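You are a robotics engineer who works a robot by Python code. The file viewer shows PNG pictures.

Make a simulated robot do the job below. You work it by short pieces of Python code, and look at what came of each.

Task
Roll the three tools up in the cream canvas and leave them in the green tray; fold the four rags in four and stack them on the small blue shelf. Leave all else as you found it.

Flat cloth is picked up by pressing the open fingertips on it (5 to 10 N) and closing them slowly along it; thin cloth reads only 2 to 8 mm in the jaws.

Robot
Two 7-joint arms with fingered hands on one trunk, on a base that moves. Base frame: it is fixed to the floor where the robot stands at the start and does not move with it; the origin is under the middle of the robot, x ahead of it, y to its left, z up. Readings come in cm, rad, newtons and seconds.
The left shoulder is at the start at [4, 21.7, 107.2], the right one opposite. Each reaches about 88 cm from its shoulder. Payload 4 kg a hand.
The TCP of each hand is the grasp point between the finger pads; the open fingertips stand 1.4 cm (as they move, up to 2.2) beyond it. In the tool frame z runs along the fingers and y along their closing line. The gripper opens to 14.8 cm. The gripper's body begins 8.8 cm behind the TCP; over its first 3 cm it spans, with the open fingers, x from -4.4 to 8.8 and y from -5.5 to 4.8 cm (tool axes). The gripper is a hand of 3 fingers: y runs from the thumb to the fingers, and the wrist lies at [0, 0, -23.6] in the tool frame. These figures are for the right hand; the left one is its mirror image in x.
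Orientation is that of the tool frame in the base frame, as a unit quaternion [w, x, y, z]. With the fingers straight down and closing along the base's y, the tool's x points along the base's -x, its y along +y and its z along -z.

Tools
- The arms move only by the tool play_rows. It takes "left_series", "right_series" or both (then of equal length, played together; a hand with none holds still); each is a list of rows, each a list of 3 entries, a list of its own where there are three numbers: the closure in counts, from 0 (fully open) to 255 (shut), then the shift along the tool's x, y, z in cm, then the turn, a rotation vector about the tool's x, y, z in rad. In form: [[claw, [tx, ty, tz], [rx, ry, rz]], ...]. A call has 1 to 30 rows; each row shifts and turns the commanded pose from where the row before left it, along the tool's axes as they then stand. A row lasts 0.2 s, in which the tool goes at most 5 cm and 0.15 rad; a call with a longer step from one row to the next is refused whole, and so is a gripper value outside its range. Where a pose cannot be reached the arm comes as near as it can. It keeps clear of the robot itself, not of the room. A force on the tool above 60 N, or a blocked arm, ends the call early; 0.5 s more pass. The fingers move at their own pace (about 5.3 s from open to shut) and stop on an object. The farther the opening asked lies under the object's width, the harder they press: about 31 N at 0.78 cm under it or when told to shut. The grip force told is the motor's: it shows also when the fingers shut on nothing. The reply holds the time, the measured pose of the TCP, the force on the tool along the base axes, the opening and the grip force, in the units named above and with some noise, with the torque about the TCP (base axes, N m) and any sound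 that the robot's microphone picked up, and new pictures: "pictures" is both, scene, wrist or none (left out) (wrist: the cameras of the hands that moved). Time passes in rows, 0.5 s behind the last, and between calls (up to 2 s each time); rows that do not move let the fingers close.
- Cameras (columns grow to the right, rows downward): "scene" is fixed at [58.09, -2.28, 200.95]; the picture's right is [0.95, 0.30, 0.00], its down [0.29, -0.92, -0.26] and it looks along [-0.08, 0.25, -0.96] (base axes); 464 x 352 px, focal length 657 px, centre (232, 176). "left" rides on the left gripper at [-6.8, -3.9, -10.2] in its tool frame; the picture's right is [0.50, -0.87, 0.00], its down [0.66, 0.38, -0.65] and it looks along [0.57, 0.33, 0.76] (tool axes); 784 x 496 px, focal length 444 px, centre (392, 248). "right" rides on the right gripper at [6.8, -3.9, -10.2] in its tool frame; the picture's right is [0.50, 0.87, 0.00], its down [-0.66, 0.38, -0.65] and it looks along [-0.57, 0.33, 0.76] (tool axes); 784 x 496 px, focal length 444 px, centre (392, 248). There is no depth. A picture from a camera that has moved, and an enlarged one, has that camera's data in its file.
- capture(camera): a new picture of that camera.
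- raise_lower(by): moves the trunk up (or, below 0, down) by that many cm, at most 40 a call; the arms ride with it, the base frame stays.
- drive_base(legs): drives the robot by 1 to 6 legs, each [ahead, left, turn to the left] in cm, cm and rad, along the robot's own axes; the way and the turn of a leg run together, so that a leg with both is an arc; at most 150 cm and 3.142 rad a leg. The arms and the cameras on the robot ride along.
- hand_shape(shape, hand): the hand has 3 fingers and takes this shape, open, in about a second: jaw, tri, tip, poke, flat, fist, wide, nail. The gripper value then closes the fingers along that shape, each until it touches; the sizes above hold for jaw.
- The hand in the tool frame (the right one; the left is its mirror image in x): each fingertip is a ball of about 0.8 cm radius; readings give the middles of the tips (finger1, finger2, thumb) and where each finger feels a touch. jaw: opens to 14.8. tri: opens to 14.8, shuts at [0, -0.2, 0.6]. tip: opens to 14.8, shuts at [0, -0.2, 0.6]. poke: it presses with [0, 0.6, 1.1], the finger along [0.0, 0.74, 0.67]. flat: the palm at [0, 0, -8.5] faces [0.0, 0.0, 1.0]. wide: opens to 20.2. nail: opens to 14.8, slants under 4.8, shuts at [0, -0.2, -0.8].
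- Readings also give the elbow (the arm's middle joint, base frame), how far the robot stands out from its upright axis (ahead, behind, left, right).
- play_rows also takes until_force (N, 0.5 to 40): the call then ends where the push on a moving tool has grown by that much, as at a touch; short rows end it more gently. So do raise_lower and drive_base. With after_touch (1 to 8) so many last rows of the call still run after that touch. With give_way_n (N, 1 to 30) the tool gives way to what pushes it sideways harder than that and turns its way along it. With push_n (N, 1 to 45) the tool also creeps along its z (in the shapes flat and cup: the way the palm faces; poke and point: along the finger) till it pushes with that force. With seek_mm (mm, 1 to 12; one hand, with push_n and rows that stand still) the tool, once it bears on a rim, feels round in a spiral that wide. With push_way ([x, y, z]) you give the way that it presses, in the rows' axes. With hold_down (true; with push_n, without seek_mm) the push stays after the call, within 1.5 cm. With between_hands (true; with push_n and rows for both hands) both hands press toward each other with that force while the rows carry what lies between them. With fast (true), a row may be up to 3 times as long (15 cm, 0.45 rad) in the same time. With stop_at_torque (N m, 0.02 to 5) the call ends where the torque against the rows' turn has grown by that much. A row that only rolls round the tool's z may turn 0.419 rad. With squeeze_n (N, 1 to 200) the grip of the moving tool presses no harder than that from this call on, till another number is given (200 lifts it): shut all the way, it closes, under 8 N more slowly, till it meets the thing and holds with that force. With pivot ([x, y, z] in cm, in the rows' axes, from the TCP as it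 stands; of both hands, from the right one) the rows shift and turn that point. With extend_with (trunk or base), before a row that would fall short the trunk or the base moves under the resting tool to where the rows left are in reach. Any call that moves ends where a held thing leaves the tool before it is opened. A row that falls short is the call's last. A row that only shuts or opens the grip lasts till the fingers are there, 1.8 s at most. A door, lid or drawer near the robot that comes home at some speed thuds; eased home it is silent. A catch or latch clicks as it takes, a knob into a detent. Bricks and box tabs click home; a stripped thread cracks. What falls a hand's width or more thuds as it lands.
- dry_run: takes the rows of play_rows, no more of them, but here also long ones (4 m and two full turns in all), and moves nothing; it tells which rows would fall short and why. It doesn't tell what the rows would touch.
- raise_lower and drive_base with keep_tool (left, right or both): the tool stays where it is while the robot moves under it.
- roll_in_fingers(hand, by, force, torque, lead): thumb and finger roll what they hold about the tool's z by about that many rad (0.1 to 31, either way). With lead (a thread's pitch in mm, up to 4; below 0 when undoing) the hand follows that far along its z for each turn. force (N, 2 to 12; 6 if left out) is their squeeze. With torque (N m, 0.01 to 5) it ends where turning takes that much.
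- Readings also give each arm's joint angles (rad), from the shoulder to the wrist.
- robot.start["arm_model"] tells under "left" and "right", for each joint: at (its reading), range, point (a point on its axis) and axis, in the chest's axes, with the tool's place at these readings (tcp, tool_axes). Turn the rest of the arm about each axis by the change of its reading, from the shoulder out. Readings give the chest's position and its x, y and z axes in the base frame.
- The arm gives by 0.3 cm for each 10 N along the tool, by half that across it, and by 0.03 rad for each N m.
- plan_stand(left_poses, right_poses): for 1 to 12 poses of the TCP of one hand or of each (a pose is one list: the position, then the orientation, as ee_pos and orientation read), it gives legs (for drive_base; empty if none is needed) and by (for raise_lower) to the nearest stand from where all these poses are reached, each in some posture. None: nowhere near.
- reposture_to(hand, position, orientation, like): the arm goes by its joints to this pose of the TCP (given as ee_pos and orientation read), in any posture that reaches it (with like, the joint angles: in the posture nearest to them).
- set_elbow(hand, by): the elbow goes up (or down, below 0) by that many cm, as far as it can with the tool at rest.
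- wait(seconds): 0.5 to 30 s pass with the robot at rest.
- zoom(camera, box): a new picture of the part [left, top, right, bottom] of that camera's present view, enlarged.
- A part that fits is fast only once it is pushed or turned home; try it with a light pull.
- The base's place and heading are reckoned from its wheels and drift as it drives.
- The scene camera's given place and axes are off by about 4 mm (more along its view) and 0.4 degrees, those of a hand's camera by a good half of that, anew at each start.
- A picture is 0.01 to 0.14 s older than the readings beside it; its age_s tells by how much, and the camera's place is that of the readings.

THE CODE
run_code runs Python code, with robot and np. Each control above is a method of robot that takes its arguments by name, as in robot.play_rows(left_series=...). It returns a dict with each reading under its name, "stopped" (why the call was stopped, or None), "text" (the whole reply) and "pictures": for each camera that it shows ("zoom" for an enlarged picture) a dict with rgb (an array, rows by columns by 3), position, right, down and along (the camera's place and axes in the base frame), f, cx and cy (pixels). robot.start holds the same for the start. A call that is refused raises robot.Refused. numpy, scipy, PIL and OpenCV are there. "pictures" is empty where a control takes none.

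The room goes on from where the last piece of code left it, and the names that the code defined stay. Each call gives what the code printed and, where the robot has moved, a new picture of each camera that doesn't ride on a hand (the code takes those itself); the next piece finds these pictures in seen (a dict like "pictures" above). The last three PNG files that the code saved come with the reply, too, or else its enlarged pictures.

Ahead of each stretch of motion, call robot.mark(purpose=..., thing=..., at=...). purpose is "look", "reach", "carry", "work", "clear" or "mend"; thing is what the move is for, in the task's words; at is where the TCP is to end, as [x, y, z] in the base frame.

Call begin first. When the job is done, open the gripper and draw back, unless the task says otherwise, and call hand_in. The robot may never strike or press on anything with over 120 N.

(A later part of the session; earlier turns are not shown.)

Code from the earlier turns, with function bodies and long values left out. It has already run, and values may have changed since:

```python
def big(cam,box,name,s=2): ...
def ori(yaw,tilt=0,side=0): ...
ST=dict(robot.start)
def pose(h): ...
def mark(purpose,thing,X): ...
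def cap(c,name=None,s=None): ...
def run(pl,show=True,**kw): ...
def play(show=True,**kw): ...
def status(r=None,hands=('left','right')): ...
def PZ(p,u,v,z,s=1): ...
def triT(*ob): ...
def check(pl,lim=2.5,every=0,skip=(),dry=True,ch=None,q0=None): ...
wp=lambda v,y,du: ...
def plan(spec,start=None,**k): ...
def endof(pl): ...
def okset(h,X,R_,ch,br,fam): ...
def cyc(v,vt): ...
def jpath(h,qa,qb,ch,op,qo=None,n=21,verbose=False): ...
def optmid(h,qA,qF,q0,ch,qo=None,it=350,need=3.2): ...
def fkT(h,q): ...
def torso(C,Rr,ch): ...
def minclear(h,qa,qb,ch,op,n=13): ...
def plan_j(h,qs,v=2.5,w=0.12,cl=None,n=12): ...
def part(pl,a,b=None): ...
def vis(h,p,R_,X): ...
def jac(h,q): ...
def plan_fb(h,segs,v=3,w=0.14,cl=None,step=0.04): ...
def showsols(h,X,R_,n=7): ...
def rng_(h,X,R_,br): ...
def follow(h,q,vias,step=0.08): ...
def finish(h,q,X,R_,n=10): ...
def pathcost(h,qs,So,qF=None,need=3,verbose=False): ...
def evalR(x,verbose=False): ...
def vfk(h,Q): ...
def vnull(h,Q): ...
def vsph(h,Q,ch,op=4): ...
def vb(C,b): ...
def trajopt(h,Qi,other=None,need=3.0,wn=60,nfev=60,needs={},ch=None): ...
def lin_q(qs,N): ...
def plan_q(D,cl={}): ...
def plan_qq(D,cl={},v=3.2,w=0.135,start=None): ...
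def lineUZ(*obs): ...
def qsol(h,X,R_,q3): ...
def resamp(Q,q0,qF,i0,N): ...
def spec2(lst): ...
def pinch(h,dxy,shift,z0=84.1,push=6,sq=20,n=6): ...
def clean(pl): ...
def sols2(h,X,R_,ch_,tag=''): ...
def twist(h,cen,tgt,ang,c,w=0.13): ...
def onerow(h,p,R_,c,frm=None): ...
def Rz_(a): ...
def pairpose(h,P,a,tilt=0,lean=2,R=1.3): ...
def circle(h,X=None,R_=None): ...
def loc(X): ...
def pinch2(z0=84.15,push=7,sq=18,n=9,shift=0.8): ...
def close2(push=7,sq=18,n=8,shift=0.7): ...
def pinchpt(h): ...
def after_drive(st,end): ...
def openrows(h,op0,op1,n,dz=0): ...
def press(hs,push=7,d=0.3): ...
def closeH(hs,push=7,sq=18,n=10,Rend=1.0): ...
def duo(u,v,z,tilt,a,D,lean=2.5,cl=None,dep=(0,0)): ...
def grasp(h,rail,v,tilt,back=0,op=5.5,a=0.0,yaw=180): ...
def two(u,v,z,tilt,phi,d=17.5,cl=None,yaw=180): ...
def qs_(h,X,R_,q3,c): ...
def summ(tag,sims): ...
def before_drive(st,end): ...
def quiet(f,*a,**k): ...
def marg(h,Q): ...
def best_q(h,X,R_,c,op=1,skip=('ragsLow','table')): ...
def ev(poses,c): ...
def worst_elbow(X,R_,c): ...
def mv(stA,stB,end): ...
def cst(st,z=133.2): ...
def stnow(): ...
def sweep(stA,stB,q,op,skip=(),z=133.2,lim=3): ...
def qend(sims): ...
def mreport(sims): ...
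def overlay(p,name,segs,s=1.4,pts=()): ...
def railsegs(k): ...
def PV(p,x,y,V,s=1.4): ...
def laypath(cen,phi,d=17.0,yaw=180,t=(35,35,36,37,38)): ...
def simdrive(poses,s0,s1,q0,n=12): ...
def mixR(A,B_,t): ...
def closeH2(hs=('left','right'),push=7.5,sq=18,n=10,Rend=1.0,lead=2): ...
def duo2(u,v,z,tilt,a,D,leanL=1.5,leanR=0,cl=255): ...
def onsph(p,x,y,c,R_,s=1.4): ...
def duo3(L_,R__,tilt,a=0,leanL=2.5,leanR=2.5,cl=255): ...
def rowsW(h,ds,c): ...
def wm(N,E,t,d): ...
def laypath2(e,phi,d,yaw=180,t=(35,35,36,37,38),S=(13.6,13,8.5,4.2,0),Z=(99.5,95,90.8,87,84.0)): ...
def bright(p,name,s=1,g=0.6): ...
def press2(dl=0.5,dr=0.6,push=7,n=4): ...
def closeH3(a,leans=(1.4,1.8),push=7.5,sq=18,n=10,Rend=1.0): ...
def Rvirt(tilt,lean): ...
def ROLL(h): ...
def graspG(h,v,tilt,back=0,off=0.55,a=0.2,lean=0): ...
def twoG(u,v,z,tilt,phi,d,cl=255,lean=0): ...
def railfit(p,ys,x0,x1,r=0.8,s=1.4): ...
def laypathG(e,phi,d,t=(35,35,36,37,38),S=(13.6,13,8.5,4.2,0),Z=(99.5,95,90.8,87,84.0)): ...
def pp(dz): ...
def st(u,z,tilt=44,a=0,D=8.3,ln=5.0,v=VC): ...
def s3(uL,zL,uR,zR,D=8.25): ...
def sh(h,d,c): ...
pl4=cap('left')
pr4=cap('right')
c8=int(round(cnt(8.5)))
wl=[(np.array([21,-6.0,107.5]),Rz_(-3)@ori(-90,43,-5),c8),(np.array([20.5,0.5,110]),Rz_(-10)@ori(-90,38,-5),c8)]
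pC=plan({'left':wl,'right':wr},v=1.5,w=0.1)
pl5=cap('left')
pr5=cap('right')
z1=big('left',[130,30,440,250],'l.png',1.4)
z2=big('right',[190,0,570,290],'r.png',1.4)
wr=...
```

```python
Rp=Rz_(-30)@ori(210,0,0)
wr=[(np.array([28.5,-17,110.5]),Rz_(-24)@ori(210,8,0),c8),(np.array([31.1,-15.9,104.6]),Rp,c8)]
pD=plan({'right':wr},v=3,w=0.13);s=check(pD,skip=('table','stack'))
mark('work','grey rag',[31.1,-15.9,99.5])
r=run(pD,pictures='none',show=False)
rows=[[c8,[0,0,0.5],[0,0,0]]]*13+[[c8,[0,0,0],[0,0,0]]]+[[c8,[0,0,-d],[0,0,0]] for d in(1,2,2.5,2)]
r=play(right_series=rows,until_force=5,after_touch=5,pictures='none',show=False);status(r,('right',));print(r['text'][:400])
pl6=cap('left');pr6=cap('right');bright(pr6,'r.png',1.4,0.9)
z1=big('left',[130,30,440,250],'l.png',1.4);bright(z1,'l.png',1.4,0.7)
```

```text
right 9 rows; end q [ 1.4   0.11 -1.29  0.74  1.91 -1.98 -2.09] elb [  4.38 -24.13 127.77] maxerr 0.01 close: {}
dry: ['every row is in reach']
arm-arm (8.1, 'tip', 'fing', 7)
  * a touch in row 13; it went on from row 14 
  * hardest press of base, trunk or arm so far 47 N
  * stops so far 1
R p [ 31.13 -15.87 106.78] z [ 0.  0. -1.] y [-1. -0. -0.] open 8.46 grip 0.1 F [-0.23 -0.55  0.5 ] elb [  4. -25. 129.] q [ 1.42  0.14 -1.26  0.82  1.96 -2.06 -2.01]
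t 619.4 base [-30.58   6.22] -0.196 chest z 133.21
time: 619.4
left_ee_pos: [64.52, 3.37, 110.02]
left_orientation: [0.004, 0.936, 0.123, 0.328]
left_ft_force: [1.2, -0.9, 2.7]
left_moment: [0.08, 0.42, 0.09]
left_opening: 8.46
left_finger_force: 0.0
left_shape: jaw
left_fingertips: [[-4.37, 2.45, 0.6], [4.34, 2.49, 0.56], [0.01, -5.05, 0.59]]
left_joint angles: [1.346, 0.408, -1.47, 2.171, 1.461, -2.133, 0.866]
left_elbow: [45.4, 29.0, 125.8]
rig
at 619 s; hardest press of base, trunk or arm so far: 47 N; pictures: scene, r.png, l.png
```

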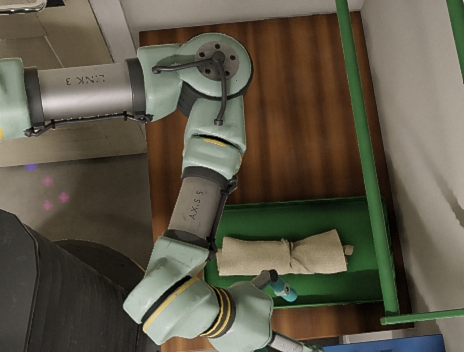

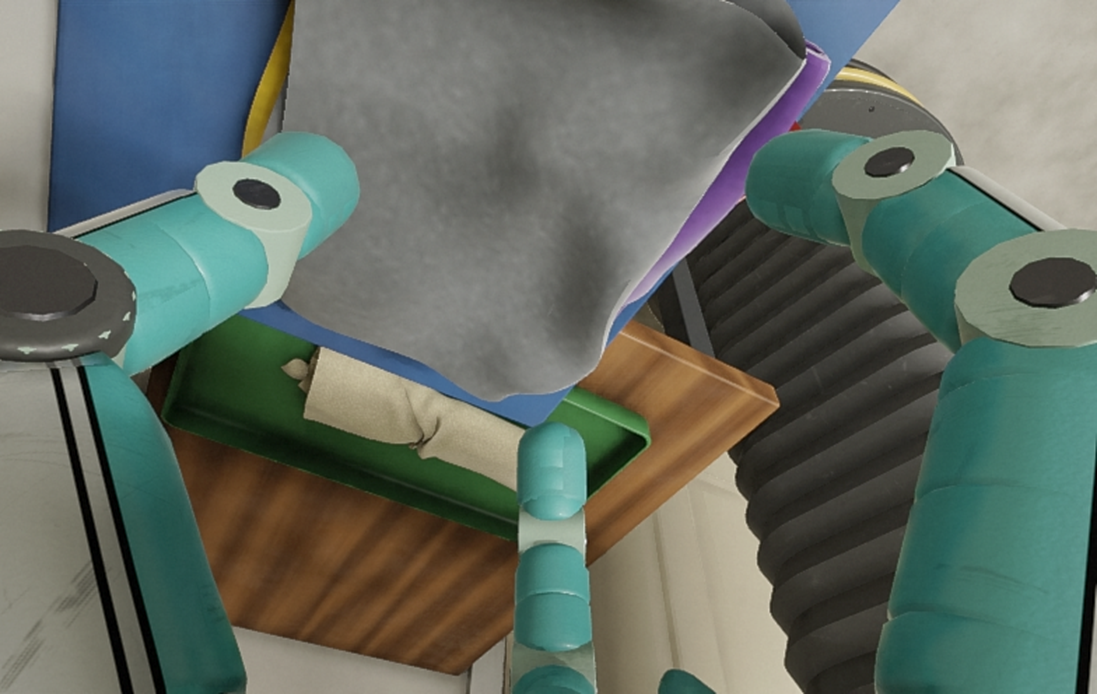

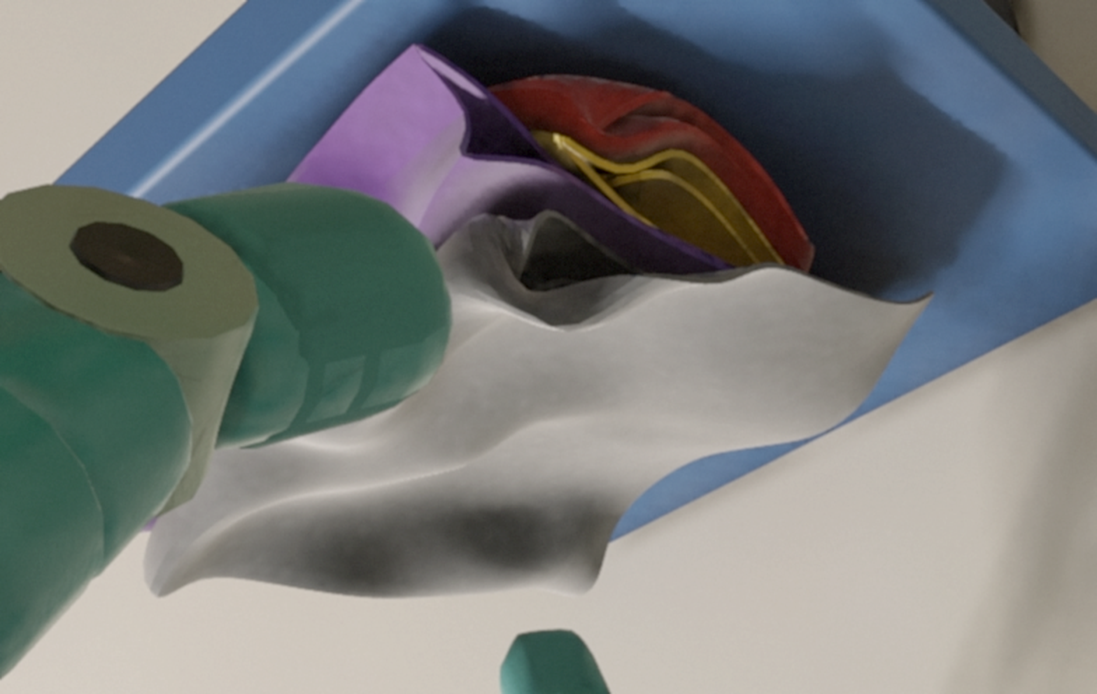

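```python
wr=[(np.array([29,-17.5,110.5]),Rz_(-22)@ori(210,10,0),0),(np.array([21.5,-21.0,116]),Rz_(-5)@ori(210,44,3),0)]
wl=[(pose('left')[0]+[-1,1.5,1],pose('left')[1],0),(pose('left')[0]+[-2.5,3.5,2],Rz_(-14)@ori(-90,36,-5),0)]
pE=plan({'left':wl,'right':wr},v=2,w=0.09);s=check(pE,skip=('table',))
mark('clear','grey rag',wr[-1][0])
r=run(pE,pictures='none')
pl7=cap('left');pr7=cap('right');bright(pl7,'l.png',1.4,0.65);bright(pr7,'r.png',1.4,0.9)
```

```text
left 11 rows; end q [ 1.38  0.52 -1.43  2.31  1.55 -2.1   0.8 ] elb [ 12.58  35.67 127.32] maxerr 0.01 close: {}
right 11 rows; end q [ 1.25  0.75 -1.16  2.17  1.36 -1.85 -1.9 ] elb [ -8.35 -43.75 125.35] maxerr 0.01 close: {}
dry: ['every row is in reach']
arm-arm (5.4, 'tip', 'fing', 1)
  * hardest press of base, trunk or arm so far 47 N
  * stops so far 1
L p [ 17.98   4.06 112.02] z [ 0.55 -0.21 -0.81] y [-0.24 -0.97  0.08] open 14.72 grip 0.0 F [ 0.67 -0.72  2.3 ] elb [ 13.  36. 128.] q [ 1.4   0.52 -1.44  2.32  1.56 -2.11  0.82]
R p [ 21.5  -20.92 116.01] z [ 0.7  -0.03 -0.72] y [-0.66 -0.41 -0.63] open 14.76 grip 0.2 F [ 1.02 -1.95  3.  ] elb [ -9. -44. 126.] q [ 1.26  0.76 -1.16  2.19  1.37 -1.86 -1.88]
t 623.0 base [-30.58   6.22] -0.196 chest z 133.21
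at 623 s; hardest press of base, trunk or arm so far: 47 N; pictures: scene, l.png, r.png
```

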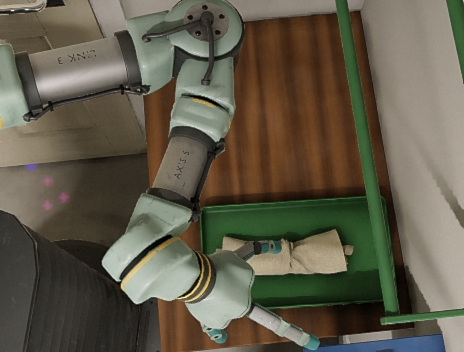

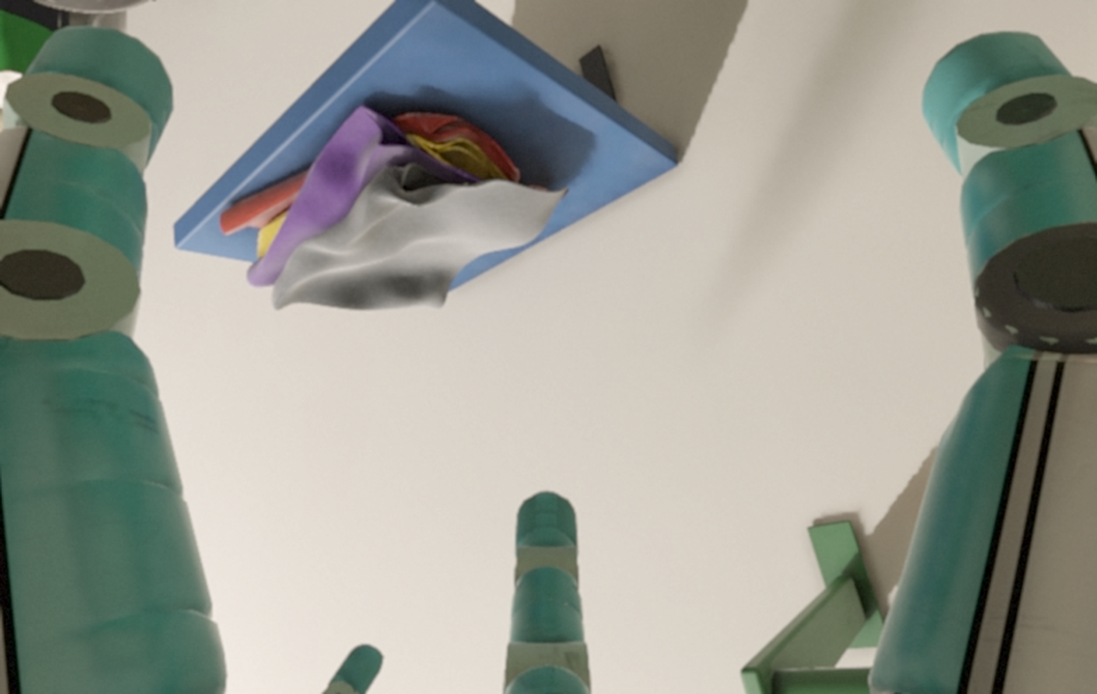

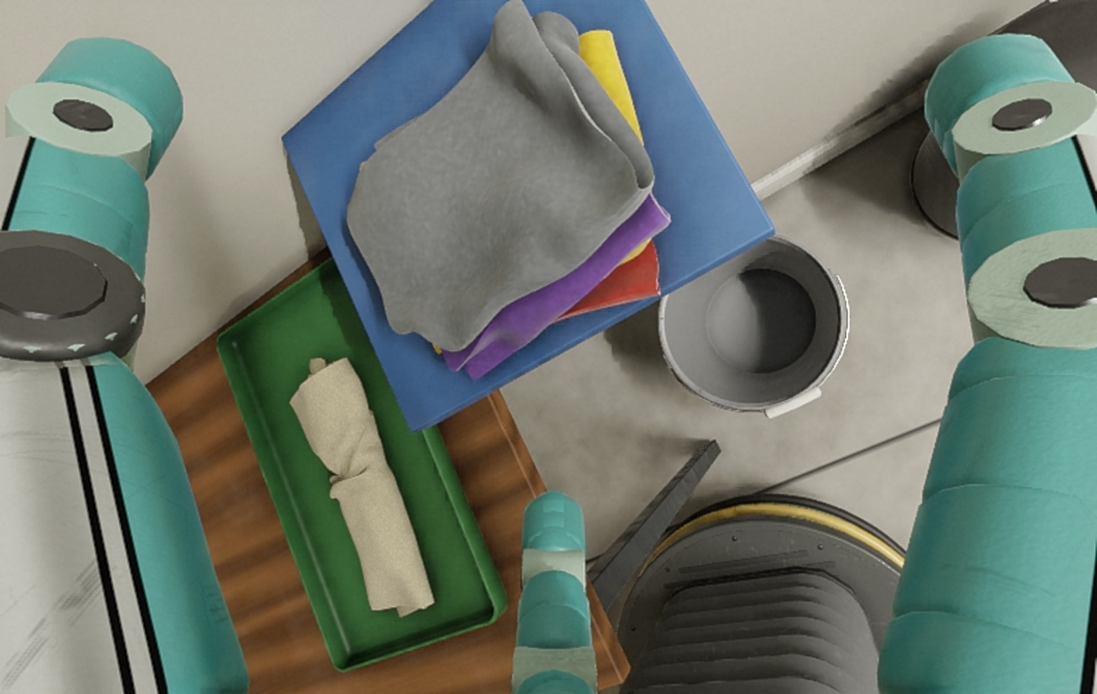

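```python
z2=big('right',[170,0,600,320],'r.png',1.4);bright(z2,'r.png',1.4,1.0)
z3=big('right',[130,220,400,490],'r2.png',1.4);bright(z3,'r2.png',1.4,0.9)
z1=big('left',[110,0,500,250],'l.png',1.4);bright(z1,'l.png',1.4,0.7)
print('pur fl',triT((pr7,474,379,1.4),(pl7,361,106,1.4)))
print('red fr',triT((pr7,660,293,1.4),(pl7,222,220,1.4)))
print('g fr',triT((pr7,642,187,1.4),(pl7,277,308,1.4)))
print('g br',triT((pr7,515,2,1.4),(pl7,444,304,1.4)))
for n,(x,y,z) in dict(shelf_fl=(413,430,95.7),shelf_fr=(773,230,95.7),shelf_bl=(282,137,95.7)).items(): print(n,PZ(pr7,x,y,z,1.4))
```

```text
pur fl (array([24.57, -7.83, 96.32]), [0.11, 0.11])
red fr (array([ 23.65, -19.7 ,  96.55]), [0.05, 0.05])
g fr (array([ 27.6 , -21.91, 100.47]), [0.06, 0.06])
g br (array([ 40.1 , -20.45,  99.03]), [0.15, 0.15])
shelf_fl [23.91 -1.98 95.7 ]
shelf_fr [ 23.81 -25.78  95.7 ]
shelf_bl [45.85 -1.88 95.7 ]
at 623 s; hardest press of base, trunk or arm so far: 47 N; pictures: r.png, r2.png, l.png
```

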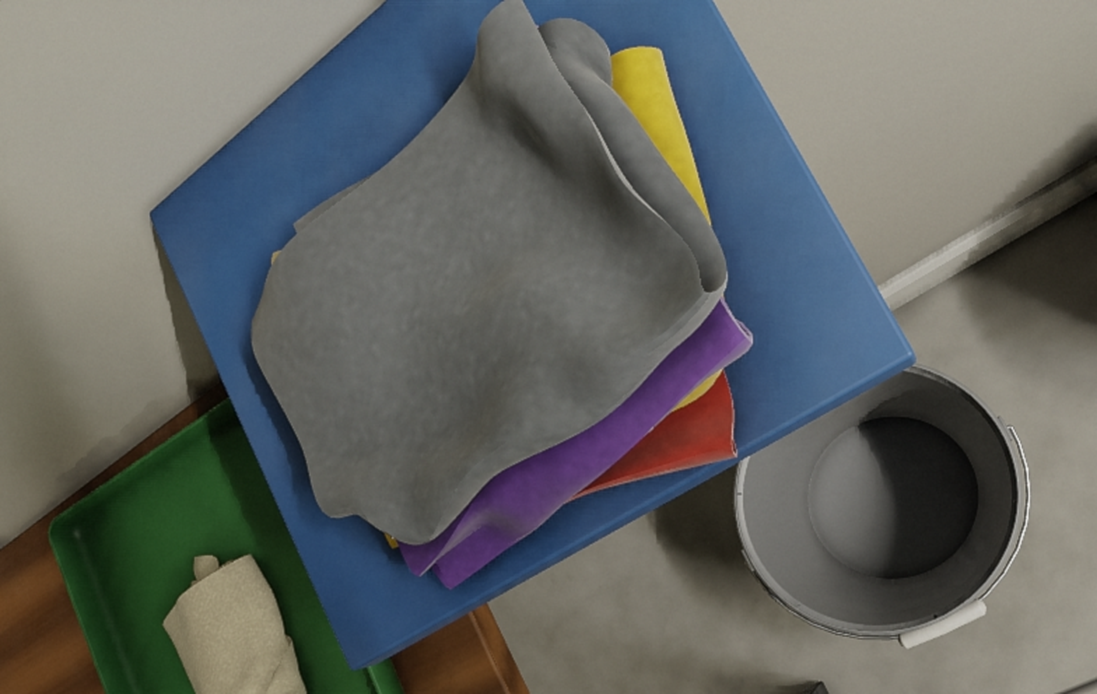

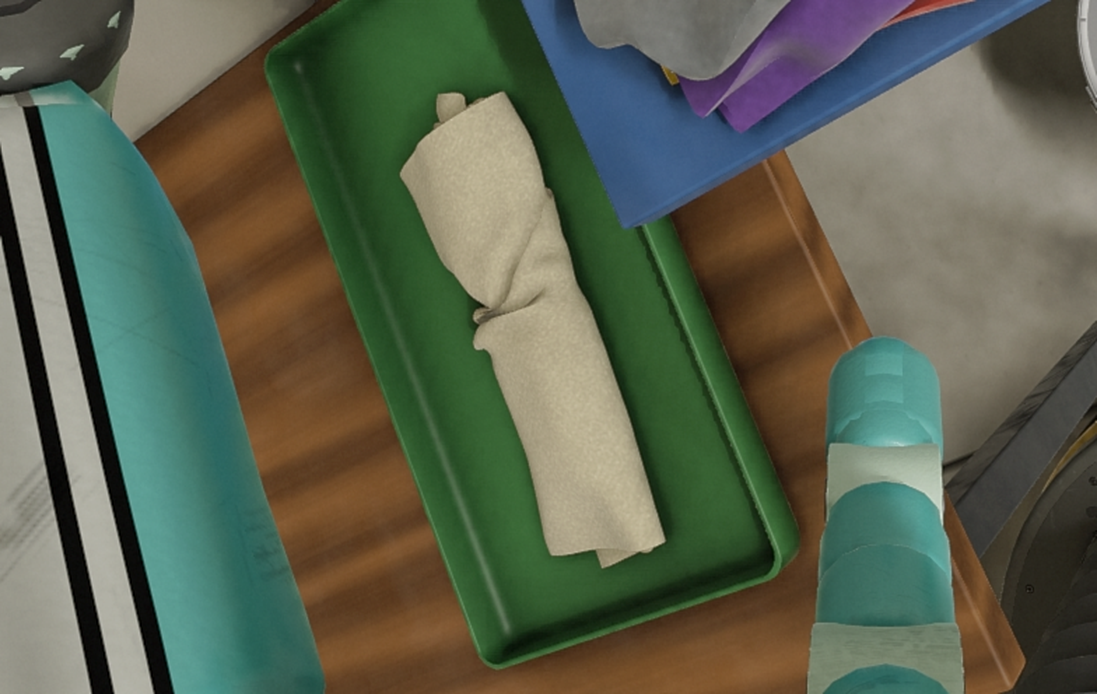

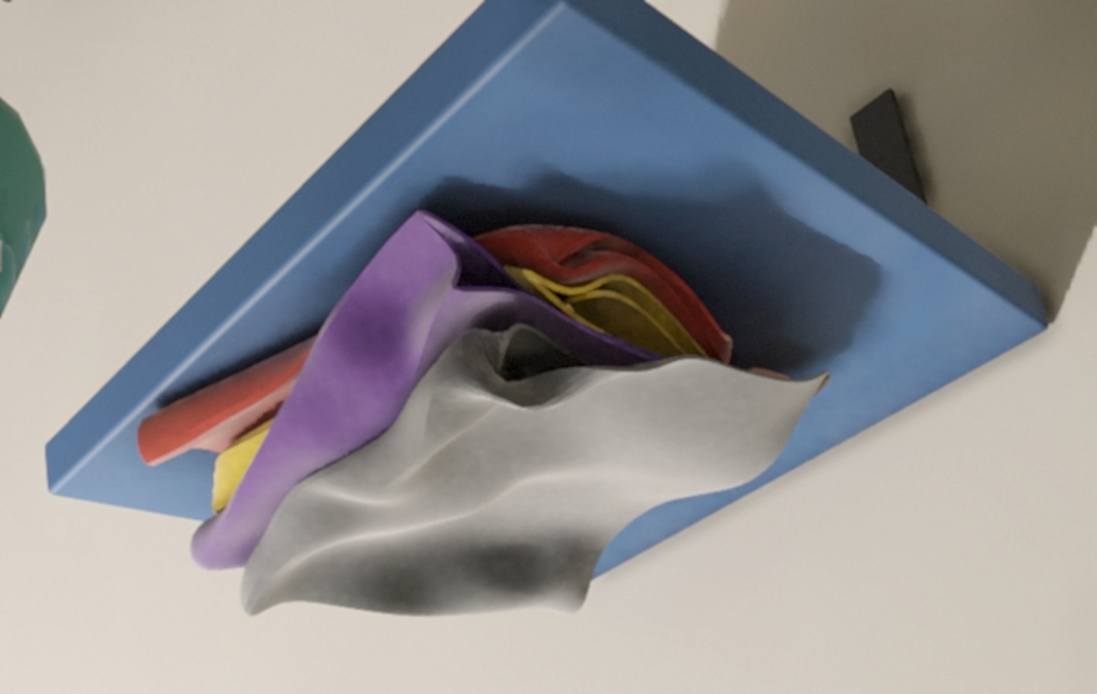

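Request:
hand_in()

```text
Handed in.
```

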